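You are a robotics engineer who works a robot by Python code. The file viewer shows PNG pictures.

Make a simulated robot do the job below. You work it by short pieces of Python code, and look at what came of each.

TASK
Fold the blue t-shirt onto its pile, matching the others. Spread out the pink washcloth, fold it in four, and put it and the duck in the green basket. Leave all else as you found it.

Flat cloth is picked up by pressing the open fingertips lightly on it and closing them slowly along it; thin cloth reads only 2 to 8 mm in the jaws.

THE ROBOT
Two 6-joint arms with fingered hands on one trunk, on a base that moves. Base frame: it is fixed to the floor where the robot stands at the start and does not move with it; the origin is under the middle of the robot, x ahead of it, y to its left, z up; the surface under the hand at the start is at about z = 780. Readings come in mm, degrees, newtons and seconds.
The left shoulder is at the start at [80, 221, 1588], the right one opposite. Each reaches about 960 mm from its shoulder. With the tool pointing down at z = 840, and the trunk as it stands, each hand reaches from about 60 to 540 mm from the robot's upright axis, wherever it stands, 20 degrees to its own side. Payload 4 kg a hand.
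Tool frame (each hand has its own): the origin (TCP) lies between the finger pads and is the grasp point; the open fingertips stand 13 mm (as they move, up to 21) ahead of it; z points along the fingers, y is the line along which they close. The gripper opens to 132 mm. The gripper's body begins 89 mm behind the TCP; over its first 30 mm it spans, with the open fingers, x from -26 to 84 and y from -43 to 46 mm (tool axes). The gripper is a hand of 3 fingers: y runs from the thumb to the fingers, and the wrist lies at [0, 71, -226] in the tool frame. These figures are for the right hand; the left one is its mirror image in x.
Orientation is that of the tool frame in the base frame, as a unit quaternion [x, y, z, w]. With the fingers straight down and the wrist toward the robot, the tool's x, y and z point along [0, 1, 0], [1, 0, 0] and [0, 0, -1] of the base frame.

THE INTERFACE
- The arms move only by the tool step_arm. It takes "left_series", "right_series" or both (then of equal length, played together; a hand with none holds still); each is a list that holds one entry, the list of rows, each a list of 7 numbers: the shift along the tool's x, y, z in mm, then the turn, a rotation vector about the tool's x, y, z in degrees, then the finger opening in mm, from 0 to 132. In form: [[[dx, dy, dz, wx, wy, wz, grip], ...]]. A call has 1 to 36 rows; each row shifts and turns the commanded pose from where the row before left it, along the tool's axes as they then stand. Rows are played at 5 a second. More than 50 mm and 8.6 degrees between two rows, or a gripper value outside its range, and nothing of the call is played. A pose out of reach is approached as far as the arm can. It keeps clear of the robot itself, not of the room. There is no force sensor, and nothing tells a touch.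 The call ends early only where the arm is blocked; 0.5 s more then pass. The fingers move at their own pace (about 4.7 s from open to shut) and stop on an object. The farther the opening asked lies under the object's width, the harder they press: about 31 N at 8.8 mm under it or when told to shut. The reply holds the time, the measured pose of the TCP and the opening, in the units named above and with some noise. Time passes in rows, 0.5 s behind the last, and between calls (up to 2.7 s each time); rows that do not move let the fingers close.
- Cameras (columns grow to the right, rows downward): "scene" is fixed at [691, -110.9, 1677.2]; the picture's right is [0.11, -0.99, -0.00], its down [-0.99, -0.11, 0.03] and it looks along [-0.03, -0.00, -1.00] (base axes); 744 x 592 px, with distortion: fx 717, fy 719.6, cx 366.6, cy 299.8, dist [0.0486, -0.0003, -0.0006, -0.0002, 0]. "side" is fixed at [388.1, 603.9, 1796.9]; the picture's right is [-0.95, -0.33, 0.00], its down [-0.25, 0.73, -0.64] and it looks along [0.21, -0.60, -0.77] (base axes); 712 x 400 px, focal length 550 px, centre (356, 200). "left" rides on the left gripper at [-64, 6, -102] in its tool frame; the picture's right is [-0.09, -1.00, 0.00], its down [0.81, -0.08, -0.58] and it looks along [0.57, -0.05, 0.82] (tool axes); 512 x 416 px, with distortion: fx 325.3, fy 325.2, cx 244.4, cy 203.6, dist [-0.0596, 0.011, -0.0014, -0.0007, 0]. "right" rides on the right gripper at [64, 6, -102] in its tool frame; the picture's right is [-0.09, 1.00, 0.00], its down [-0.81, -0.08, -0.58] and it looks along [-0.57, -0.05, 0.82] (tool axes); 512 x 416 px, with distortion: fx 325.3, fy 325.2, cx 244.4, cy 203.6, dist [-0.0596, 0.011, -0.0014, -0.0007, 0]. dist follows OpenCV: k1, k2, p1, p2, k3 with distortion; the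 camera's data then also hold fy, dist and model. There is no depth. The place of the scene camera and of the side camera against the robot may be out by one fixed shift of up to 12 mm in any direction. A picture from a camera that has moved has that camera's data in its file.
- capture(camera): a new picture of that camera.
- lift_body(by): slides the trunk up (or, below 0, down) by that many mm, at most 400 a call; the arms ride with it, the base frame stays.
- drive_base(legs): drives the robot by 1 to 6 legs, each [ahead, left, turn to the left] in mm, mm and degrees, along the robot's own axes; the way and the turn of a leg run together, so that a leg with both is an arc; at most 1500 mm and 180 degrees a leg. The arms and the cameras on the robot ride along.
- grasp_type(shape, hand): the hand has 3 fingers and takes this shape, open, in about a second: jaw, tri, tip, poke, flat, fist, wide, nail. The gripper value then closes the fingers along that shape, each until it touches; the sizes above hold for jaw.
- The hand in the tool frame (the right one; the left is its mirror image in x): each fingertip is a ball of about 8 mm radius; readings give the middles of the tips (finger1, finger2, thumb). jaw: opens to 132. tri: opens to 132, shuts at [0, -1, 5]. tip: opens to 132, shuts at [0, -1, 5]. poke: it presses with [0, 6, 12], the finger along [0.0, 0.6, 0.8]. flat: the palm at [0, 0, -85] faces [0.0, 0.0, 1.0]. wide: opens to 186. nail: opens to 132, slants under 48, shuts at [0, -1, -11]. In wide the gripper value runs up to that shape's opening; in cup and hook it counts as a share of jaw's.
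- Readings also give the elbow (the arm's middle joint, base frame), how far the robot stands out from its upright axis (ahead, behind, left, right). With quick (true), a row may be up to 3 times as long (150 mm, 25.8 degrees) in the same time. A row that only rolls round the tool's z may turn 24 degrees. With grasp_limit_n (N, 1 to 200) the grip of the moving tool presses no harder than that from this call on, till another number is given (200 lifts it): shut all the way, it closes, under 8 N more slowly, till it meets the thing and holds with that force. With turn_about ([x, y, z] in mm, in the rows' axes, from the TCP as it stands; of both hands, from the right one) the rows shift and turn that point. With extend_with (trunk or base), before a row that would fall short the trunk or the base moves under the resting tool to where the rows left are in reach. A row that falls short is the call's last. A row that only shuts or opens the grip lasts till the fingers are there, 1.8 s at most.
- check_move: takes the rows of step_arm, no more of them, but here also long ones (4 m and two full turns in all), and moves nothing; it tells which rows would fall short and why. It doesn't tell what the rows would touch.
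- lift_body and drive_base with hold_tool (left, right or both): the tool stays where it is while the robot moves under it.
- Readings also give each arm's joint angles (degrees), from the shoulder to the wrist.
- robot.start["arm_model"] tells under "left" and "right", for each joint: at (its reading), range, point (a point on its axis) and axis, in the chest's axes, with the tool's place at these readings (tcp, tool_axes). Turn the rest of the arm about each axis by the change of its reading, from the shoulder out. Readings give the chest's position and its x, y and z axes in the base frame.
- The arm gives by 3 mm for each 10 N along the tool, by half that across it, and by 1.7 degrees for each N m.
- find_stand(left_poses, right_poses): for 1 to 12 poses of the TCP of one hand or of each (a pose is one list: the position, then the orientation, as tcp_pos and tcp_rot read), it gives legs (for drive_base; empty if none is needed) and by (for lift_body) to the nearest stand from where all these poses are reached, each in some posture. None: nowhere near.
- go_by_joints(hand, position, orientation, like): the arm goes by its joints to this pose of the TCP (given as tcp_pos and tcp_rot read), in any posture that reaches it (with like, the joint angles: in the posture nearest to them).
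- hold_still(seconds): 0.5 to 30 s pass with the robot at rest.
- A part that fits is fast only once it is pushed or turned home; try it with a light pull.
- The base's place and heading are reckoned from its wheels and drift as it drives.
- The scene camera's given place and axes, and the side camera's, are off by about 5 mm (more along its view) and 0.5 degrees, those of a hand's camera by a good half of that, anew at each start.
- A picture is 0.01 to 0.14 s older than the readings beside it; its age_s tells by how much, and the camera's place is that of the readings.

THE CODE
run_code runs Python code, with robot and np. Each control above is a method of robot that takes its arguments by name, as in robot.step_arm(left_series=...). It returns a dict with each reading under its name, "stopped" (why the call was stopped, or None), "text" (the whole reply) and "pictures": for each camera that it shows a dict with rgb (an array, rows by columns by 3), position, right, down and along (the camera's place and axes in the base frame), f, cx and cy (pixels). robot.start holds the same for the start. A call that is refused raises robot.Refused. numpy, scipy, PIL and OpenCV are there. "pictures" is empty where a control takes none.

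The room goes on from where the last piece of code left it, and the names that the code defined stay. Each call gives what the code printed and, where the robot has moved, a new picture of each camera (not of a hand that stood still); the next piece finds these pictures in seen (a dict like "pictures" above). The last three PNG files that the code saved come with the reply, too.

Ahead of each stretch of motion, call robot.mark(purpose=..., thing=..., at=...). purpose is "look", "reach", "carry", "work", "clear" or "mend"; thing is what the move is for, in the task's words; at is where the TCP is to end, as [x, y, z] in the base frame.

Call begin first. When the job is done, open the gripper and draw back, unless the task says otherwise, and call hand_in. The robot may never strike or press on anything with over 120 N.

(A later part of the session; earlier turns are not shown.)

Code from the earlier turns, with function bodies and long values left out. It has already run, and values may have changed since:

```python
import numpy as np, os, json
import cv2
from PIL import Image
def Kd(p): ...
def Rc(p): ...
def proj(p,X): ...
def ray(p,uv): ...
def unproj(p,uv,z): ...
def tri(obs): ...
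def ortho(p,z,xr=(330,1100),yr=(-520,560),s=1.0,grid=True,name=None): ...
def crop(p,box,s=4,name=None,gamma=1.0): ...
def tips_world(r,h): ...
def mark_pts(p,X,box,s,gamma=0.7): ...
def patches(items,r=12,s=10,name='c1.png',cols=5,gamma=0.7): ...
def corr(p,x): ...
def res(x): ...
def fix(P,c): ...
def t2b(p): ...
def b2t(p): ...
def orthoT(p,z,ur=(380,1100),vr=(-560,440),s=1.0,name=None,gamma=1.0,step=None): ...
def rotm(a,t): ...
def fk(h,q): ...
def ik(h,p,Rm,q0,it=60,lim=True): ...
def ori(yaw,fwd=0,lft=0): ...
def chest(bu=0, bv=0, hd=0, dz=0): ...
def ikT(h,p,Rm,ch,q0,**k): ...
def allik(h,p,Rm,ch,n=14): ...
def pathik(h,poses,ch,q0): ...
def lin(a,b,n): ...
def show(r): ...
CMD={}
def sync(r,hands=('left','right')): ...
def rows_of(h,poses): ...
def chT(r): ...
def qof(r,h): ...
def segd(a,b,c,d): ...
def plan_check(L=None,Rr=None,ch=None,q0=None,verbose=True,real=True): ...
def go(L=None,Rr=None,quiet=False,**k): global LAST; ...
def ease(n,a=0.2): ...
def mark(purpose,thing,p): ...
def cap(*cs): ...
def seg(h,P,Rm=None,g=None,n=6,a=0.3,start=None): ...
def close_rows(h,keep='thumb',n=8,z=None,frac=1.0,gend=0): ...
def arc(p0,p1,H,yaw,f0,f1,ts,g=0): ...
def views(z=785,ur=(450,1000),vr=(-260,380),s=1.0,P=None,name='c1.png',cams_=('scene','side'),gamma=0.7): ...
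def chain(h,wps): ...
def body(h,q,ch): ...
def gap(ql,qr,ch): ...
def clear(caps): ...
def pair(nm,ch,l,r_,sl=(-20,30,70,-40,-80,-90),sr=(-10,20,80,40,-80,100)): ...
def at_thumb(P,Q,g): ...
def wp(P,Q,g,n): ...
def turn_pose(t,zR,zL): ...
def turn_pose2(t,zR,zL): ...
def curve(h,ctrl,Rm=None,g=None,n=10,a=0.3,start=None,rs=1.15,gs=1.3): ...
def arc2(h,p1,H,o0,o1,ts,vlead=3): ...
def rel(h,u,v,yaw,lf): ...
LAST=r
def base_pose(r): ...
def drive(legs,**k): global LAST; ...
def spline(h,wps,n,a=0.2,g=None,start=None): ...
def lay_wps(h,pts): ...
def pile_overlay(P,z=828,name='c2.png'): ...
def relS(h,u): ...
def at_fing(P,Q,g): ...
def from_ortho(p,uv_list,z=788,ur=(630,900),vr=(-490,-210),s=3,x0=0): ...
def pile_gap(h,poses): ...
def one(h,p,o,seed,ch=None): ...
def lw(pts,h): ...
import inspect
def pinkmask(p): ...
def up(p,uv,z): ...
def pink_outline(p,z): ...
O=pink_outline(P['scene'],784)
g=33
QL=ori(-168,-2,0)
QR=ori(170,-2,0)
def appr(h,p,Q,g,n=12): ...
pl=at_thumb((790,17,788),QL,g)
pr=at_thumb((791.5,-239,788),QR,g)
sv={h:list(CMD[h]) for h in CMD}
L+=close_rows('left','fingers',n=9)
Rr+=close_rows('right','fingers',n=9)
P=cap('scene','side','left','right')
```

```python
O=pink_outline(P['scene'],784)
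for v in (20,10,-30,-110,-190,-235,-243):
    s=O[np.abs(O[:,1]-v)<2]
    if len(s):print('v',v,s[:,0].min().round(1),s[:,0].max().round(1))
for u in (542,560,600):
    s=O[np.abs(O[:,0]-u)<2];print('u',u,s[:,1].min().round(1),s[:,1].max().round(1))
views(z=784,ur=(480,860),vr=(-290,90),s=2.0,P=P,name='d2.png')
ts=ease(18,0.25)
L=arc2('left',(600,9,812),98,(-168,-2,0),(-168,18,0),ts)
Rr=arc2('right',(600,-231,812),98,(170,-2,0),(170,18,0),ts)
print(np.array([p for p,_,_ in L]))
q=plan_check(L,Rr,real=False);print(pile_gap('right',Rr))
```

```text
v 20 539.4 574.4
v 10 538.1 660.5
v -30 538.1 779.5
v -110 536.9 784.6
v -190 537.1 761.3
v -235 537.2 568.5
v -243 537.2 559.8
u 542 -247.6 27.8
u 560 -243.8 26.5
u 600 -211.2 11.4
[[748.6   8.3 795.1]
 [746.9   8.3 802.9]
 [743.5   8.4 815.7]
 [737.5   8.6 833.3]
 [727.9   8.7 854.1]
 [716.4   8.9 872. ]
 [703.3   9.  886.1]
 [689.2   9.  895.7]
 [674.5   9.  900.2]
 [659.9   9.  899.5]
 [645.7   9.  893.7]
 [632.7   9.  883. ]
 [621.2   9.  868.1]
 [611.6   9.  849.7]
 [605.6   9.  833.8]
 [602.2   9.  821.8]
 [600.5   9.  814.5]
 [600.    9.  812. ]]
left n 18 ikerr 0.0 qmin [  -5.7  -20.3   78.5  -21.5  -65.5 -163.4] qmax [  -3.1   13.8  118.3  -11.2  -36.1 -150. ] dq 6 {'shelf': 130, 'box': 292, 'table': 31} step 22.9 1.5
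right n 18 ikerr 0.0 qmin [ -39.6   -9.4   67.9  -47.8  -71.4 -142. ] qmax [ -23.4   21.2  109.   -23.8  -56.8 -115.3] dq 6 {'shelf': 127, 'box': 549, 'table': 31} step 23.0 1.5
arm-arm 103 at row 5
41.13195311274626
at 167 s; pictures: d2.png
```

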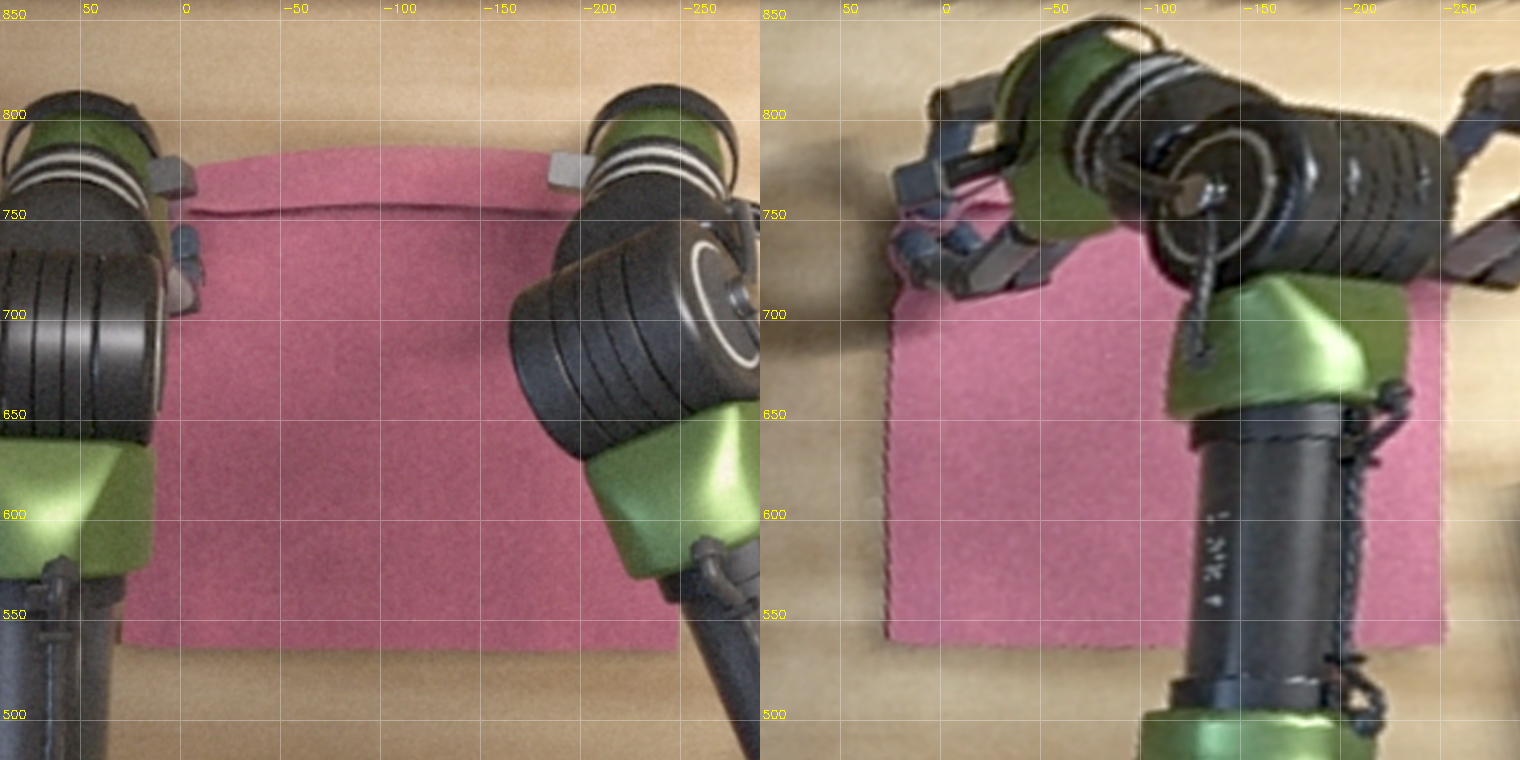

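```python
ts=ease(15,0.25)
L=arc2('left',(596,9.5,806),60,(-168,-2,0),(-168,20,0),ts)
Rr=arc2('right',(596,-231,806),60,(170,-2,0),(170,20,0),ts)
q=plan_check(L,Rr,real=False);print(pile_gap('right',Rr))
mark('work','pink washcloth',L[-1][0])
go(L,Rr)
P=cap('scene','side','left','right')
views(z=786,ur=(480,860),vr=(-290,90),s=2.0,P=P,name='d2.png')
Image.fromarray(np.hstack([crop(P[c],(100,60,420,360),3,gamma=0.75) for c in('left','right')])).save('d1.png')
```

```text
left n 15 ikerr 0.1 qmin [  -5.8  -21.8   78.6  -24.3  -58.7 -162.1] qmax [  -3.1   13.7  114.   -11.6  -32.3 -146.8] dq 6 {'shelf': 139, 'box': 291, 'table': 25} step 19.5 2.0
right n 15 ikerr 0.0 qmin [ -40.9  -10.5   68.   -51.4  -65.  -139.8] qmax [ -23.5   21.1  104.8  -23.9  -55.5 -111.2] dq 6 {'shelf': 137, 'box': 549, 'table': 24} step 19.6 2.0
arm-arm 104 at row 0
33.308476288905354
t 170.3 stopped None chest z 1401.8
  left T [595.2   9.9 806.8] err [-0.8  0.4  0.8] rot [-0.2  0.3  0.1] w 11.9 [[-11.2, 7.9, 2.1], [12.0, 9.0, 2.7], [-0.2, -5.8, 0.4]] q [  -5.4  -22.1  111.1  -23.3  -32.4 -147.7]
  right T [ 596.4 -230.3  805.6] err [ 0.4  0.7 -0.4] rot [0.  0.1 0.2] w 11.9 [[11.4, 7.1, 4.0], [-12.0, 8.0, 2.1], [0.1, -7.2, -0.3]] q [ -41.1  -10.5  101.5  -51.4  -55.5 -111.2]
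at 170 s; pictures: scene, right, left, side, d2.png, d1.png
```

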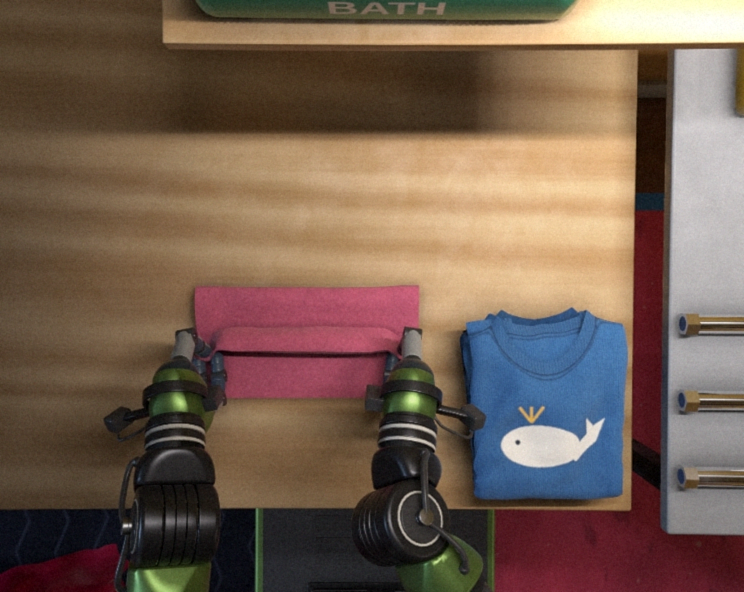

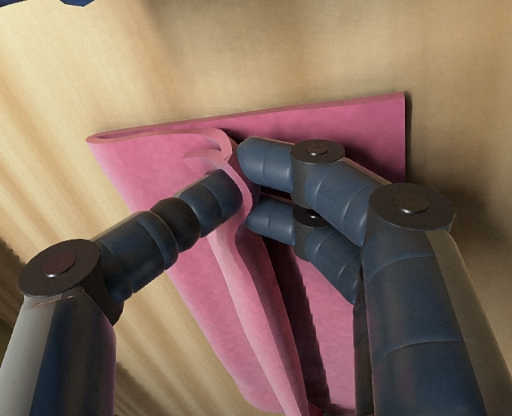

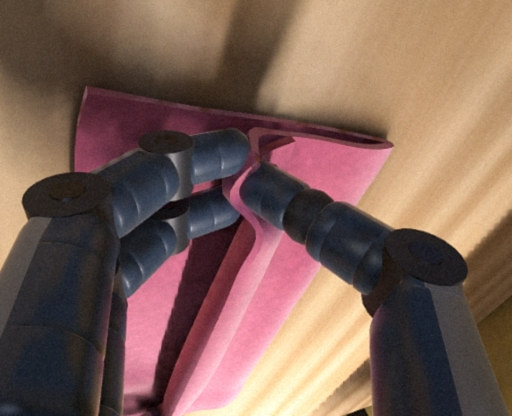

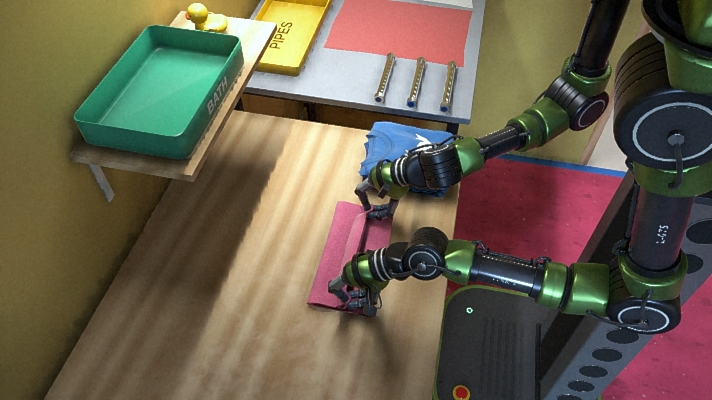

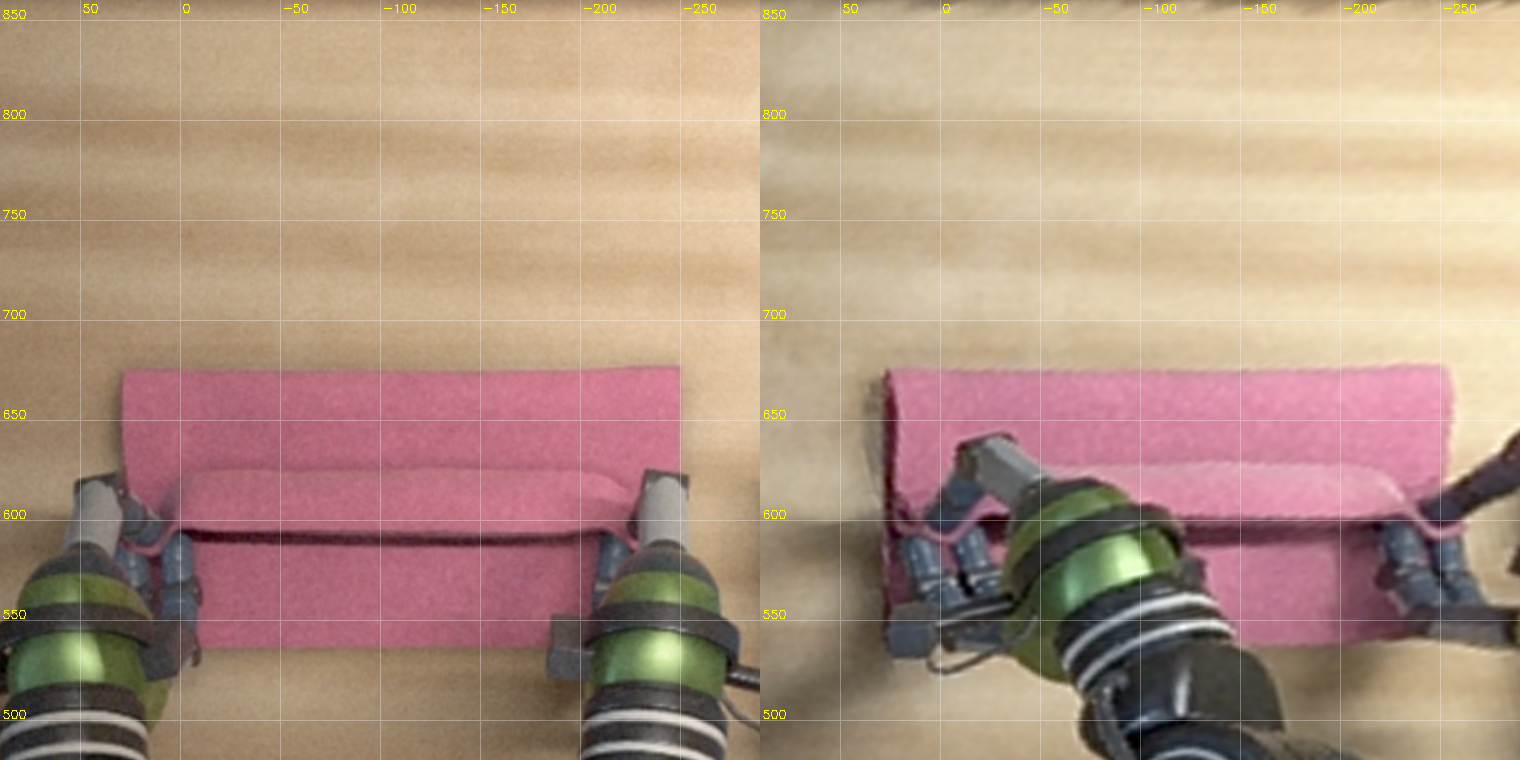

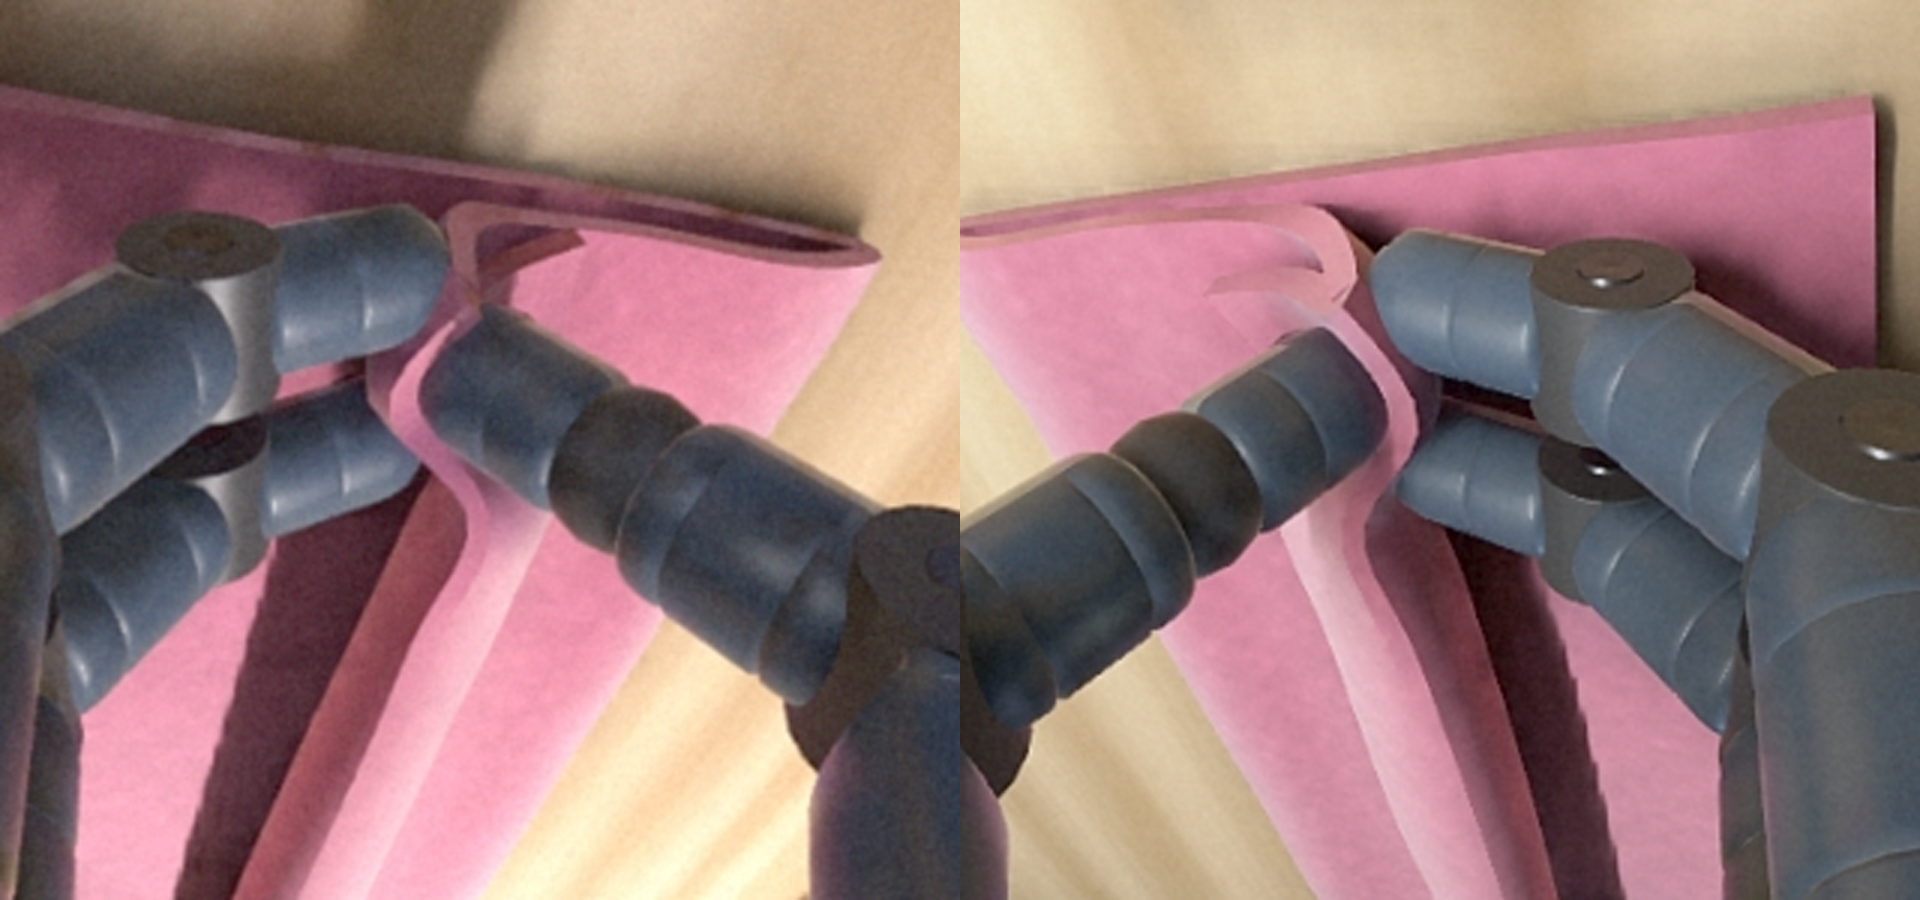

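```python
G=[8,14,20,26,32,38,44,44,44,44,44,44,44,44,44]
Tl=[16,11,5,-1,-6,-10,-12,-12,-12,-12,-12,-12,-12,-10,-8]
U=[603,604,604,603,600,594,585,574,562,550,539,529,521,517,516]
Z=[807,805,803,801,800,799,799,799,798.5,798,798,799,807,824,842]
dv=np.interp(np.arange(15),[0,4,11,14],[0,0,3,3])
L=[(at_thumb((u,11+d,z),ori(-168,t,0),g_),ori(-168,t,0),g_) for u,z,t,g_,d in zip(U,Z,Tl,G,dv)]
Rr=[(at_thumb((u,-232-d,z),ori(170,t,0),g_),ori(170,t,0),g_) for u,z,t,g_,d in zip(U,Z,Tl,G,dv)]
for p,Q,g_ in L: print(p.round(1),(p+Q@np.array([0,8+g_/2,5])).round(1))
q=plan_check(L,Rr,real=True);print(pile_gap('right',Rr))
```

```text
[590.7   8.5 807.4] [580.8   6.  799.4]
[587.8   7.7 806.2] [574.4   4.6 798.5]
[585.1   7.  805.7] [568.    3.3 799.1]
[581.6   6.4 805.7] [560.9   2.1 801. ]
[576.1   5.8 806.8] [552.3   0.8 804.3]
[567.8   5.6 808. ] [540.9  -0.  807.7]
[556.2   5.4 809.5] [526.5  -0.8 810.7]
[545.2   5.8 809.5] [515.5  -0.4 810.7]
[533.2   6.3 809. ] [503.5   0.  810.2]
[521.2   6.7 808.5] [491.5   0.5 809.7]
[510.2   7.1 808.5] [480.5   0.9 809.7]
[500.2   7.6 809.5] [470.5   1.3 810.7]
[492.2   7.6 817.5] [462.5   1.3 818.7]
[487.9   7.6 833.5] [458.1   1.3 833.7]
[486.6   7.6 850.5] [456.8   1.3 849.6]
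left n 15 ikerr 0.1 qmin [  -6.3  -22.3  107.8  -20.5  -73.4 -163.2] qmax [  -4.9   -8.8  125.7  -10.5  -38.  -151. ] dq 8 {'shelf': 270, 'box': 292, 'table': 30} step 17.0 6.0
right n 15 ikerr 0.0 qmin [ -41.5  -10.2   98.5  -46.   -85.9 -137.5] qmax [ -32.8    0.2  116.   -20.4  -58.1 -116.3] dq 6 {'shelf': 269, 'box': 546, 'table': 29} step 17.0 6.0
arm-arm 97 at row 6
every row is in reach
left fingertips at the last pose, as now bent (base frame): [[471.0, 73.0, 850.0], [477.0, 50.0, 850.0], [488.0, 66.0, 850.0]]
right fingertips at the last pose, as now bent (base frame): [[502.0, -184.0, 848.0], [502.0, -160.0, 849.0], [517.0, -173.0, 849.0]]
38.232793511576915
at 170 s; pictures: scene, side
```

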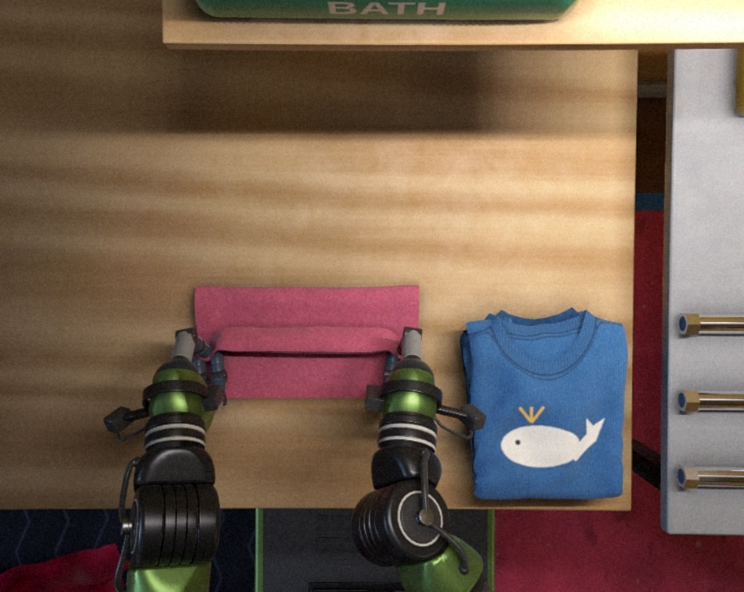

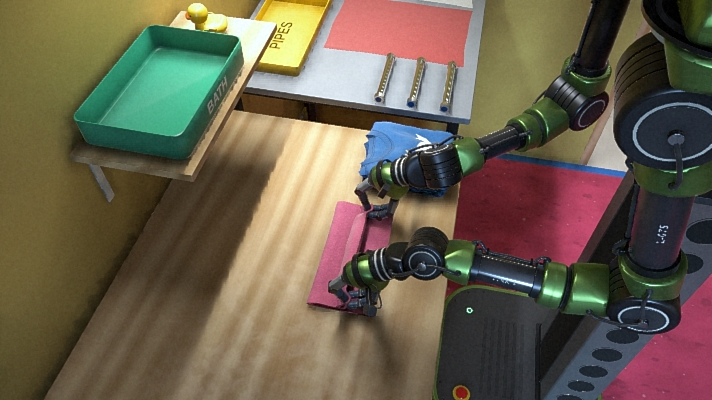

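```python
Lall,Rall=L,Rr
mark('work','pink washcloth',Lall[11][0])
go(Lall[:6],Rall[:6])
P=cap('scene','side','left','right')
views(z=788,ur=(480,720),vr=(-290,70),s=2.5,P=P,name='d2.png')
Image.fromarray(np.hstack([crop(P[c],(60,60,460,360),2.4,gamma=0.75) for c in('left','right')])).save('d1.png')
```

```text
t 172.1 stopped None chest z 1401.8
  left T [567.4   6.5 809.2] err [-0.4  0.9  1.2] rot [-0.3 -0.2 -0.4] w 42.3 [[-13.5, 27.1, 4.5], [11.3, 27.6, 5.2], [-0.4, -33.3, 3.8]] q [  -4.5   -9.6  108.9  -10.1  -70.6 -163.5]
  right T [ 568.5 -226.5  808.4] err [0.9 1.1 0.4] rot [-0.  -0.4 -0.1] w 42.3 [[11.4, 27.3, 5.3], [-11.9, 26.6, 5.1], [0.3, -32.6, 4.1]] q [ -33.4   -0.2   99.2  -22.1  -77.6 -136.5]
at 172 s; pictures: scene, right, left, side, d2.png, d1.png
```

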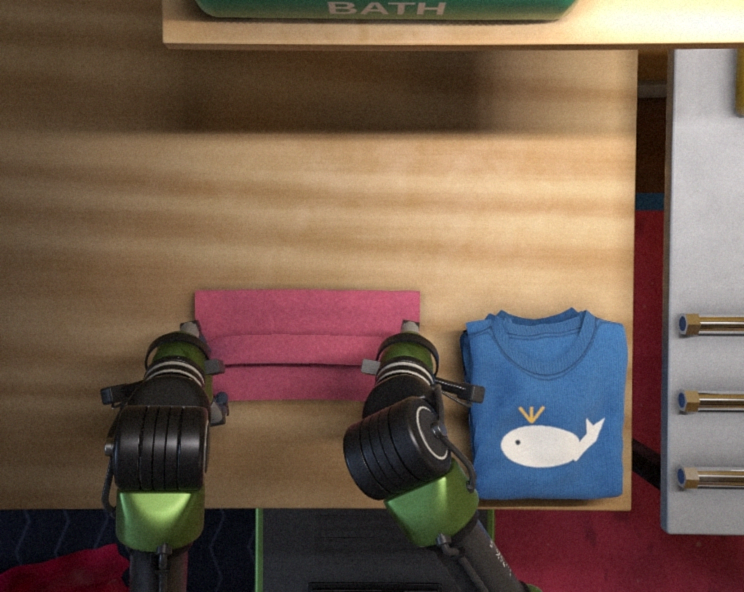

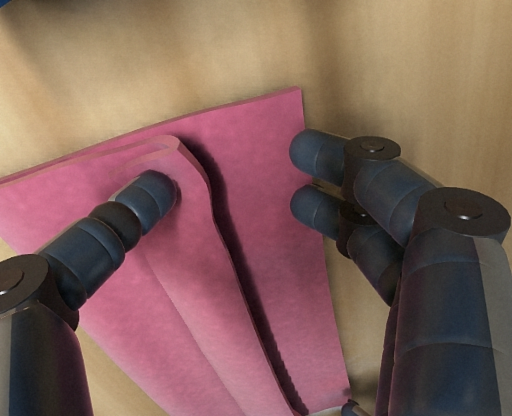

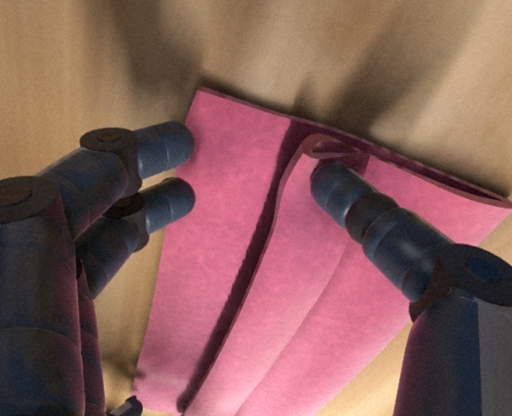

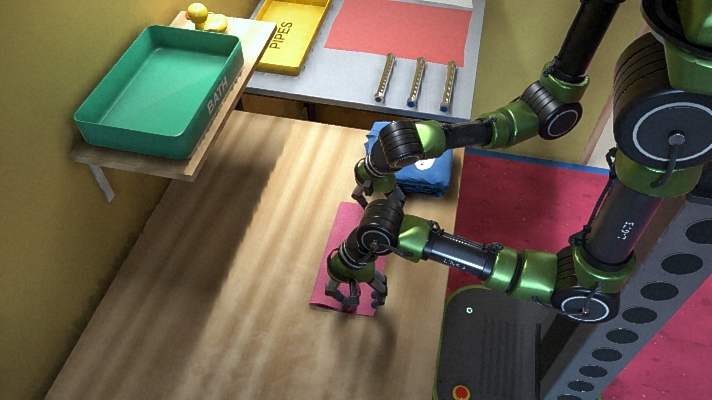

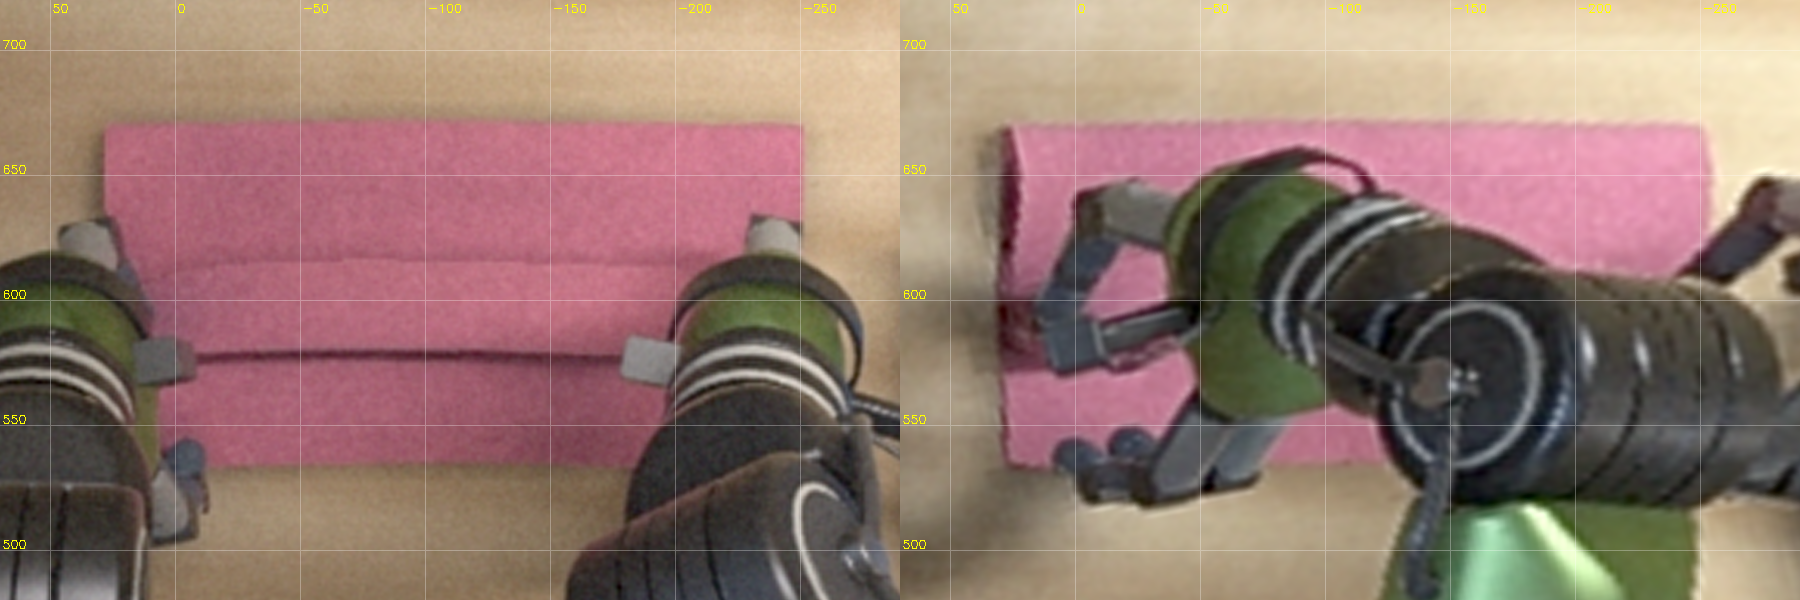

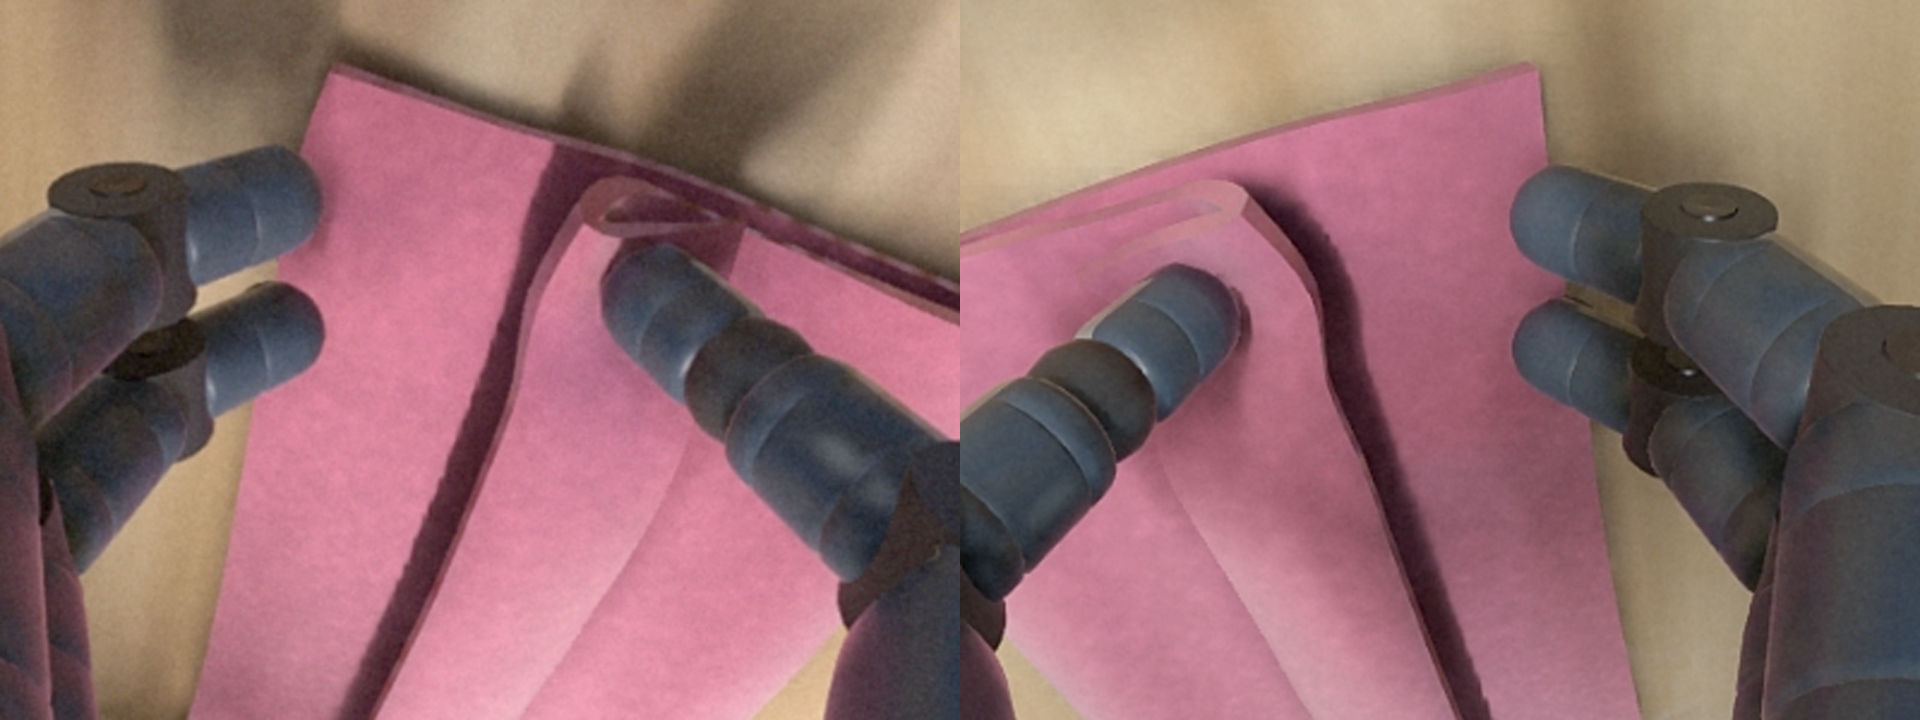

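```python
for h in('left','right'): print(h,b2t(tips_world(LAST,h)[2]))
def shift_rows(h,ds,g=None):
    p,Q,g0=CMD[h];return [(p+np.array(d,float),Q,g0 if g is None else g) for d in ds]
L=shift_rows('left',[(-4,0,0.3),(-11,0,0.6),(-18,0.3,0.7),(-22,0.5,0.7)])
Rr=shift_rows('right',[(-4,0,0.7),(-11,0,1.2),(-18,-0.3,1.4),(-22,-0.5,1.4)])
go(L,Rr)
P=cap('scene','side','left','right')
views(z=788,ur=(480,720),vr=(-290,70),s=2.5,P=P,name='d2.png')
Image.fromarray(np.hstack([crop(P[c],(60,60,460,360),2.4,gamma=0.75) for c in('left','right')])).save('d1.png')
for h in('left','right'): print(h,b2t(tips_world(LAST,h)[2]))
```

```text
left [598.8  13.6 799.9]
right [ 599.4 -232.5  799. ]
t 173.5 stopped None chest z 1401.8
  left T [545.2   7.  809.4] err [-0.6  0.9  0.7] rot [-0.3 -0.  -0.3] w 37.4 [[-13.5, 27.1, 4.5], [11.3, 27.6, 5.2], [-0.3, -27.2, 4.1]] q [  -4.7  -12.9  111.9  -10.3  -70.4 -163.2]
  right T [ 546.3 -227.7  809. ] err [ 0.7  0.4 -0.4] rot [ 0.  -0.2 -0.1] w 36.0 [[11.4, 27.3, 5.3], [-11.9, 26.6, 5.1], [0.0, -27.5, 4.1]] q [ -35.1   -3.   102.4  -22.6  -78.7 -135. ]
left [570.7  12.8 800.7]
right [ 572.3 -232.5  800.4]
at 173 s; pictures: scene, right, left, side, d2.png, d1.png
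```

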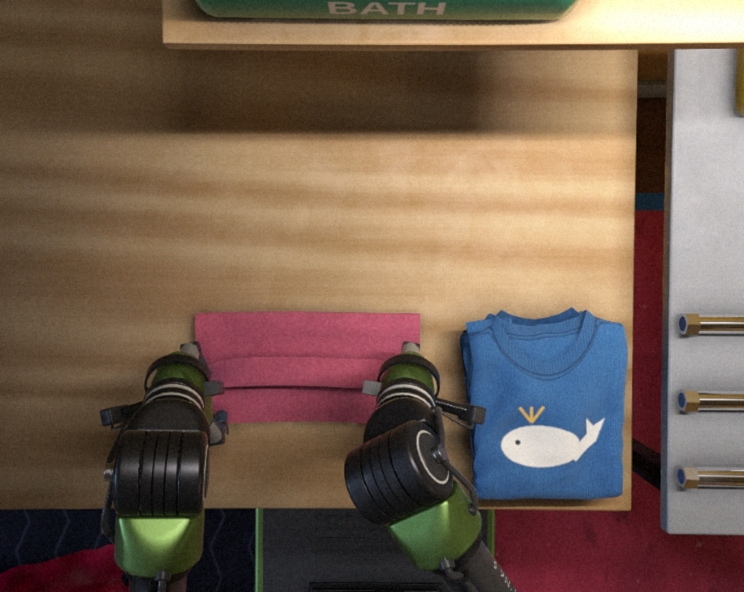

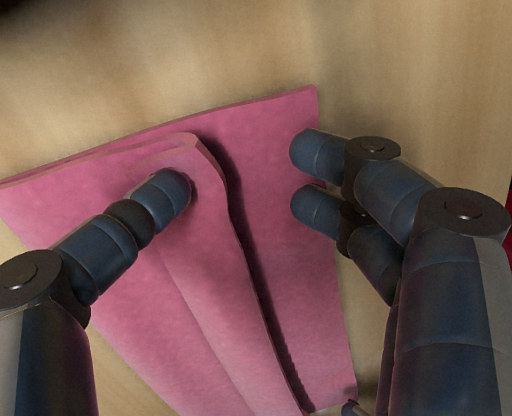

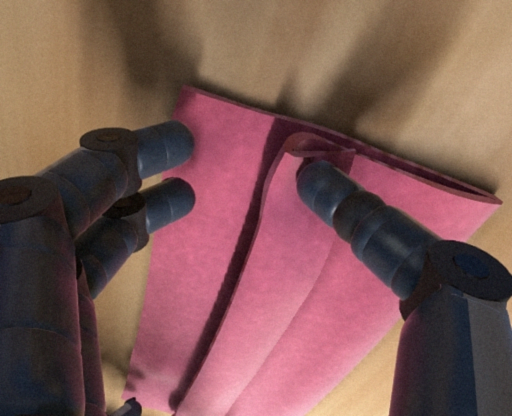

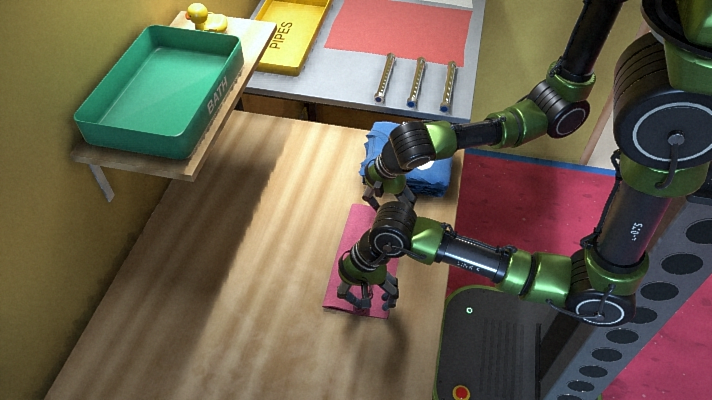

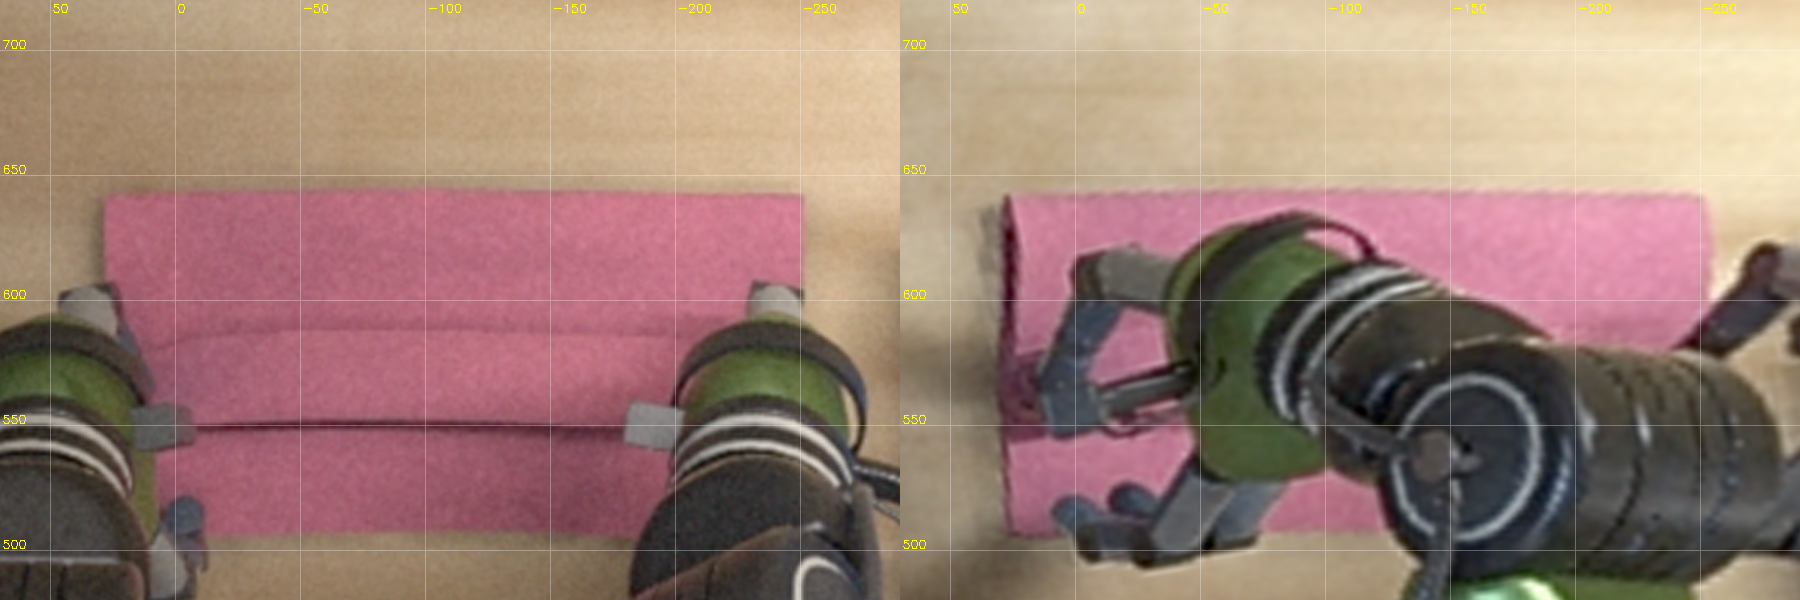

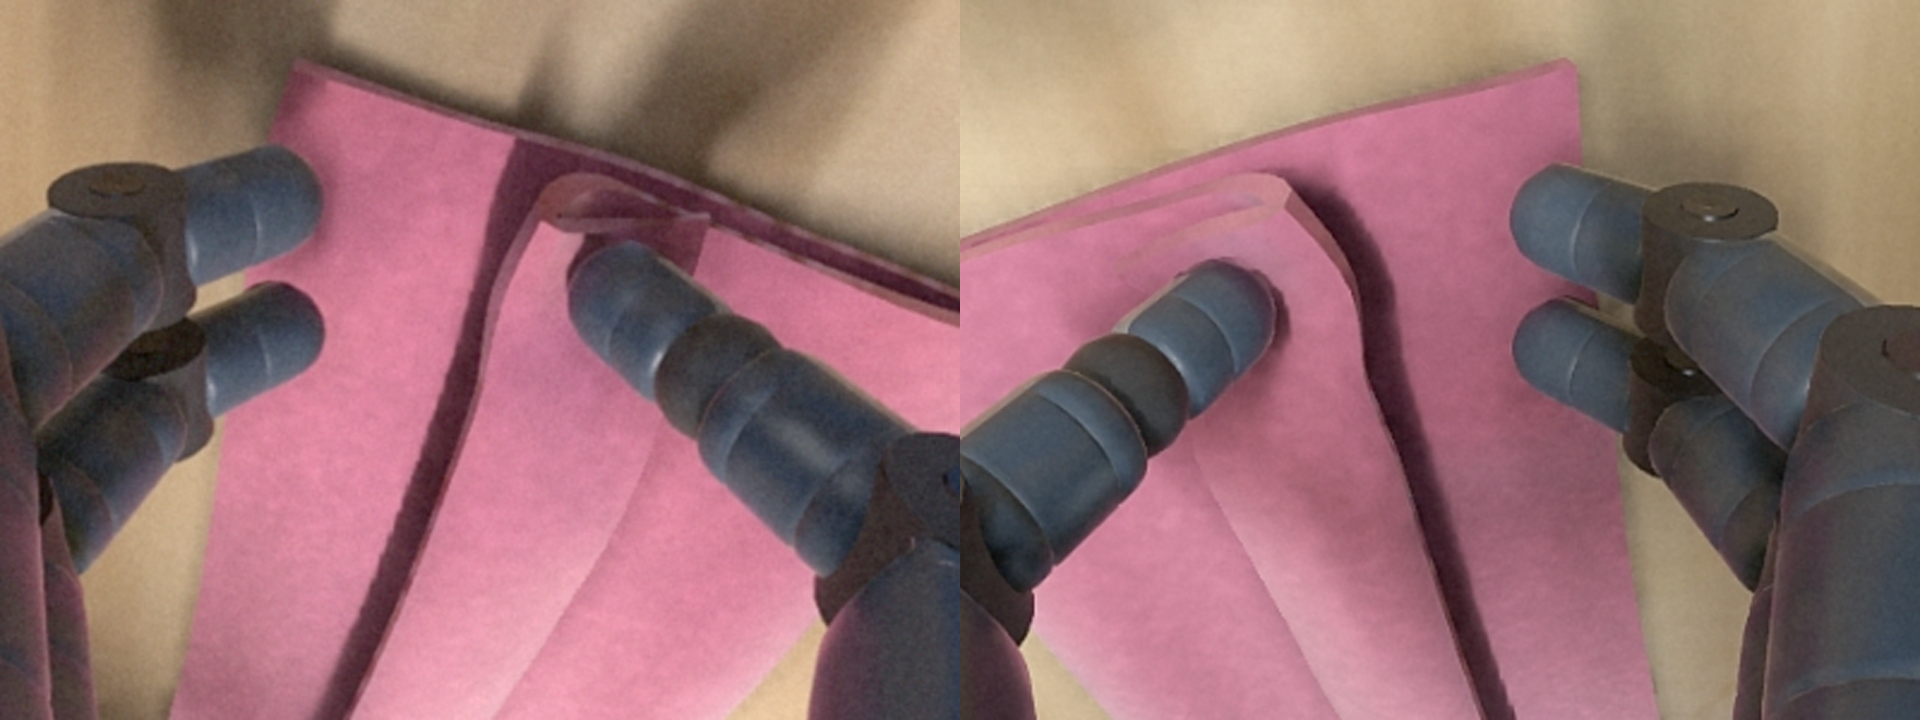

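```python
print([ (j['range']) for j in robot.start['arm_model']['left']['joints']] if 'joints' in robot.start['arm_model']['left'] else robot.start['arm_model']['left'])
def two_pt(th,zf,yaw,g):
    """thumb centre at th, finger centres at height zf"""
    d=np.array([0,17+g,0.9]);best=None
    from scipy.optimize import brentq
    t=brentq(lambda t:(ori(yaw,t,0)@d)[2]-(zf-th[2]),-40,40)
    Q=ori(yaw,t,0);return (at_thumb(th,Q,g),Q,g)
def spread(h,v,yaw,uf=580,g0=14,g1=86,zt=794.2,zf=798.3):
    ut=uf+17+g0
    cur=b2t(tips_world(LAST,h)[2]);Qc=CMD[h][1]
    pe=two_pt((ut,v,zt),zf,yaw,g0)
    a=curve(h,[CMD[h][0]+[0,0,28],pe[0]+[0,0,34],pe[0]+[0,0,4]],pe[1],g0,n=8,a=0.3,gs=1.4)
    a+=[pe]
    n=13
    for i in range(1,n+1):
        a.append(two_pt((ut,v,zt),zf,yaw,g0+(g1-g0)*i/n))
    return a
L=spread('left',-22,-175);Rr=spread('right',-200,180)
for p,Q,g_ in L: print(p.round(1),round(g_),(p+Q@np.array([0,8+g_/2,5.2])).round(1),(p+Q@np.array([0,-9-g_/2,4.3])).round(1))
q=plan_check(L,Rr,real=True);print(pile_gap('right',Rr))
```

```text
{'at': [-13.32, 19.01, 0.0, 56.46, 9.32, -114.3, 14.13], 'range': [[-107.0, 107.0], [-66.0, 124.0], [0.0, 0.0], [2.0, 147.0], [-164.0, 164.0], [-115.0, 115.0], [-172.0, 172.0]], 'point': [[75.6, 221.7, 103.8], [75.9, 221.6, 0.2], [111.8, 213.1, -106.0], [230.5, 185.1, -341.5], [324.5, 162.8, -405.5], [543.7, 110.9, -463.2], [499.0, 110.9, -517.1]], 'axis': [[-0.0026, 0.0005, 1.0], [-0.2305, -0.9731, -0.0001], [0.0, 0.0, 0.0], [-0.2305, -0.9731, -0.0001], [-0.9426, 0.2232, 0.2483], [-0.1883, -0.9695, 0.1567], [0.6393, 0.0002, 0.769]], 'slides': [False, False, False, False, False, False, False], 'tcp': [474.1, 110.8, -689.2], 'tool_axes': [[0.0005, 1.0, -0.0007], [1.0, -0.0005, 0.0046], [0.0046, -0.0007, -1.0]]}
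[546.    6.  811.7] 37 [519.6   0.6 811. ] [571.6  11.5 802.8]
[549.1   4.1 819.7] 33 [524.5  -0.5 818.7] [573.1   8.9 811.2]
[559.5  -1.9 827.1] 27 [537.6  -5.5 825.6] [580.7   1.7 819.1]
[571.7  -9.1 828.5] 21 [552.7 -11.7 826.5] [590.1  -6.4 821.1]
[583.6 -16.1 825.2] 15 [567.4 -17.9 822.6] [599.2 -14.2 818.2]
[593.1 -21.7 816.3] 14 [577.5 -23.1 813.6] [608.1 -20.3 809.5]
[595.8 -23.3 808. ] 14 [580.2 -24.6 805.3] [610.8 -21.9 801.2]
[596.  -23.4 805. ] 14 [580.4 -24.7 802.3] [611.  -22.  798.2]
[596.  -23.4 801. ] 14 [580.4 -24.7 798.3] [611.  -22.  794.2]
[593.1 -23.6 801. ] 20 [574.8 -25.2 798.3] [611.  -22.  794.2]
[590.2 -23.9 801. ] 25 [569.3 -25.7 798.3] [611.  -22.  794.2]
[587.4 -24.1 801. ] 31 [563.7 -26.1 798.3] [611.  -22.  794.2]
[584.6 -24.4 801. ] 36 [558.2 -26.6 798.3] [611.  -22.  794.2]
[581.7 -24.6 801. ] 42 [552.7 -27.1 798.3] [611.  -22.  794.2]
[578.9 -24.8 801. ] 47 [547.1 -27.6 798.3] [611.  -22.  794.2]
[576.2 -25.1 801. ] 53 [541.6 -28.1 798.3] [611.  -22.  794.2]
[573.4 -25.3 801. ] 58 [536.1 -28.6 798.3] [611.  -22.  794.2]
[570.6 -25.6 801. ] 64 [530.6 -29.  798.3] [611.  -22.  794.2]
[567.8 -25.8 801. ] 69 [525.  -29.5 798.3] [611.  -22.  794.2]
[565. -26. 801.] 75 [519.5 -30.  798.3] [611.  -22.  794.2]
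[562.2 -26.3 801. ] 80 [514.  -30.5 798.3] [611.  -22.  794.2]
[559.5 -26.5 801. ] 86 [508.5 -31.  798.3] [611.  -22.  794.2]
left n 22 ikerr 0.1 qmin [ -10.2  -14.3  102.8  -10.8  -73.3 -166.8] qmax [  -5.1   -4.9  112.5   -7.7  -60.7 -162.6] dq 3 {'shelf': 244, 'box': 295, 'table': 37} step 14.2 1.4
right n 22 ikerr 0.1 qmin [ -38.3   -3.3   92.3  -23.7  -79.5 -146. ] qmax [ -32.8    4.6  103.3  -16.8  -68.  -136.2] dq 3 {'shelf': 244, 'box': 530, 'table': 37} step 14.2 2.0
arm-arm 59 at row 21
every row is in reach
left fingertips at the last pose, as now bent (base frame): [[529.0, 44.0, 798.0], [534.0, 20.0, 797.0], [585.0, 43.0, 796.0]]
right fingertips at the last pose, as now bent (base frame): [[553.0, -150.0, 797.0], [551.0, -126.0, 797.0], [606.0, -131.0, 795.0]]
46.73478242810906
at 173 s; pictures: scene, side
```

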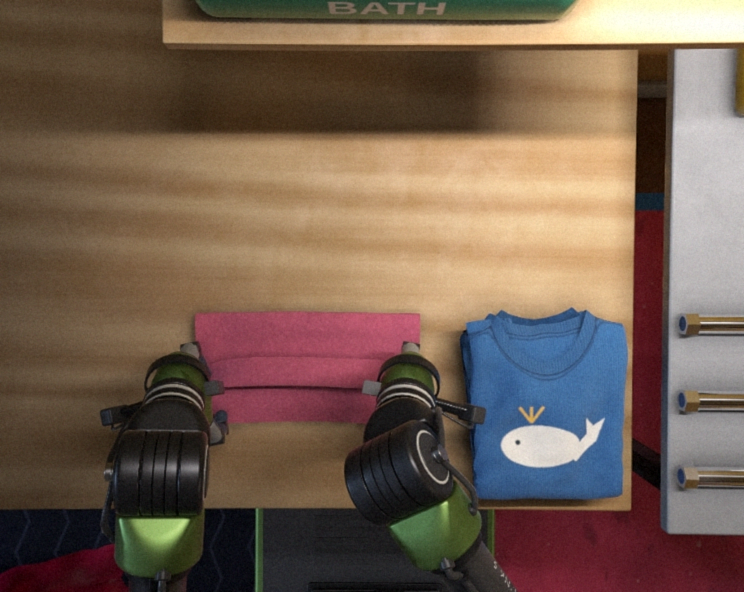

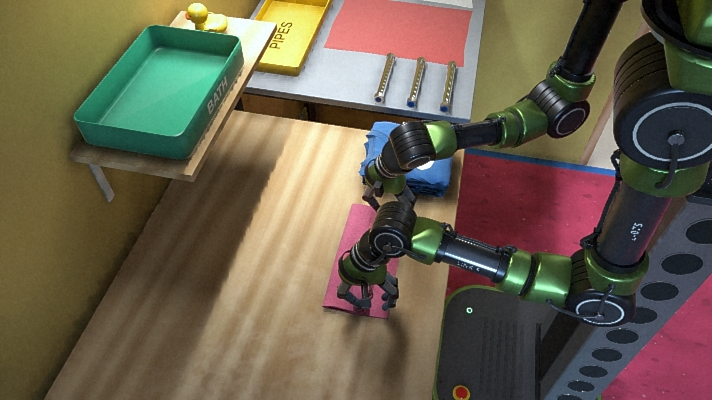

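```python
L=spread('left',-30,-177);Rr=spread('right',-189,180)
q=plan_check(L,Rr,real=False)
Lall,Rall=L,Rr
mark('mend','pink washcloth',L[-1][0])
go(Lall[:8],Rall[:8])
P=cap('scene','side','left','right')
Image.fromarray(np.hstack([orthoT(P[c],792,(480,680),(-290,70),2.5,None,0.7) for c in('scene','side')])).save('d2.png')
Image.fromarray(np.hstack([orthoT(P['left'],792,(480,680),(-130,70),4,None,0.7),orthoT(P['right'],792,(480,680),(-290,-90),4,None,0.7)])).save('d1.png')
for h in('left','right'): print(h,[b2t(t) for t in tips_world(LAST,h)])
```

```text
left n 22 ikerr 0.1 qmin [ -11.   -14.3  102.8  -10.6  -73.2 -168. ] qmax [  -5.1   -4.9  112.5   -6.8  -60.4 -163. ] dq 3 {'shelf': 244, 'box': 295, 'table': 37} step 14.9 1.8
right n 22 ikerr 0.1 qmin [ -39.6   -2.6   91.2  -24.4  -79.6 -144.8] qmax [ -34.1    5.5  103.2  -17.3  -68.5 -136.2] dq 3 {'shelf': 244, 'box': 520, 'table': 37} step 15.1 2.0
arm-arm 45 at row 21
t 175.5 stopped None chest z 1401.8
  left T [595.2 -30.4 805.9] err [-0.7  0.5  0.9] rot [ 0.  -0.1  0. ] w 12.9 [[-10.9, 13.4, 5.1], [12.0, 14.1, 4.2], [0.5, -15.8, 4.3]] q [  -8.7   -5.5  104.5   -6.8  -68.8 -167.8]
  right T [ 596.5 -187.8  804.6] err [ 0.6  1.2 -0.4] rot [ 0.1 -0.1 -0. ] w 13.6 [[11.5, 14.0, 5.6], [-11.4, 15.5, 4.5], [0.4, -15.7, 3.7]] q [ -34.5    5.2   92.4  -17.7  -72.1 -143.8]
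left [array([580.6, -20.2, 803.1]), array([581.2, -43.1, 803.9]), array([610.1, -30. , 799.1])]
right [array([ 581.8, -199.3,  801.3]), array([ 580.5, -176.4,  802.7]), array([ 611.4, -188.2,  798.4])]
at 176 s; pictures: scene, right, left, side, d2.png, d1.png
```

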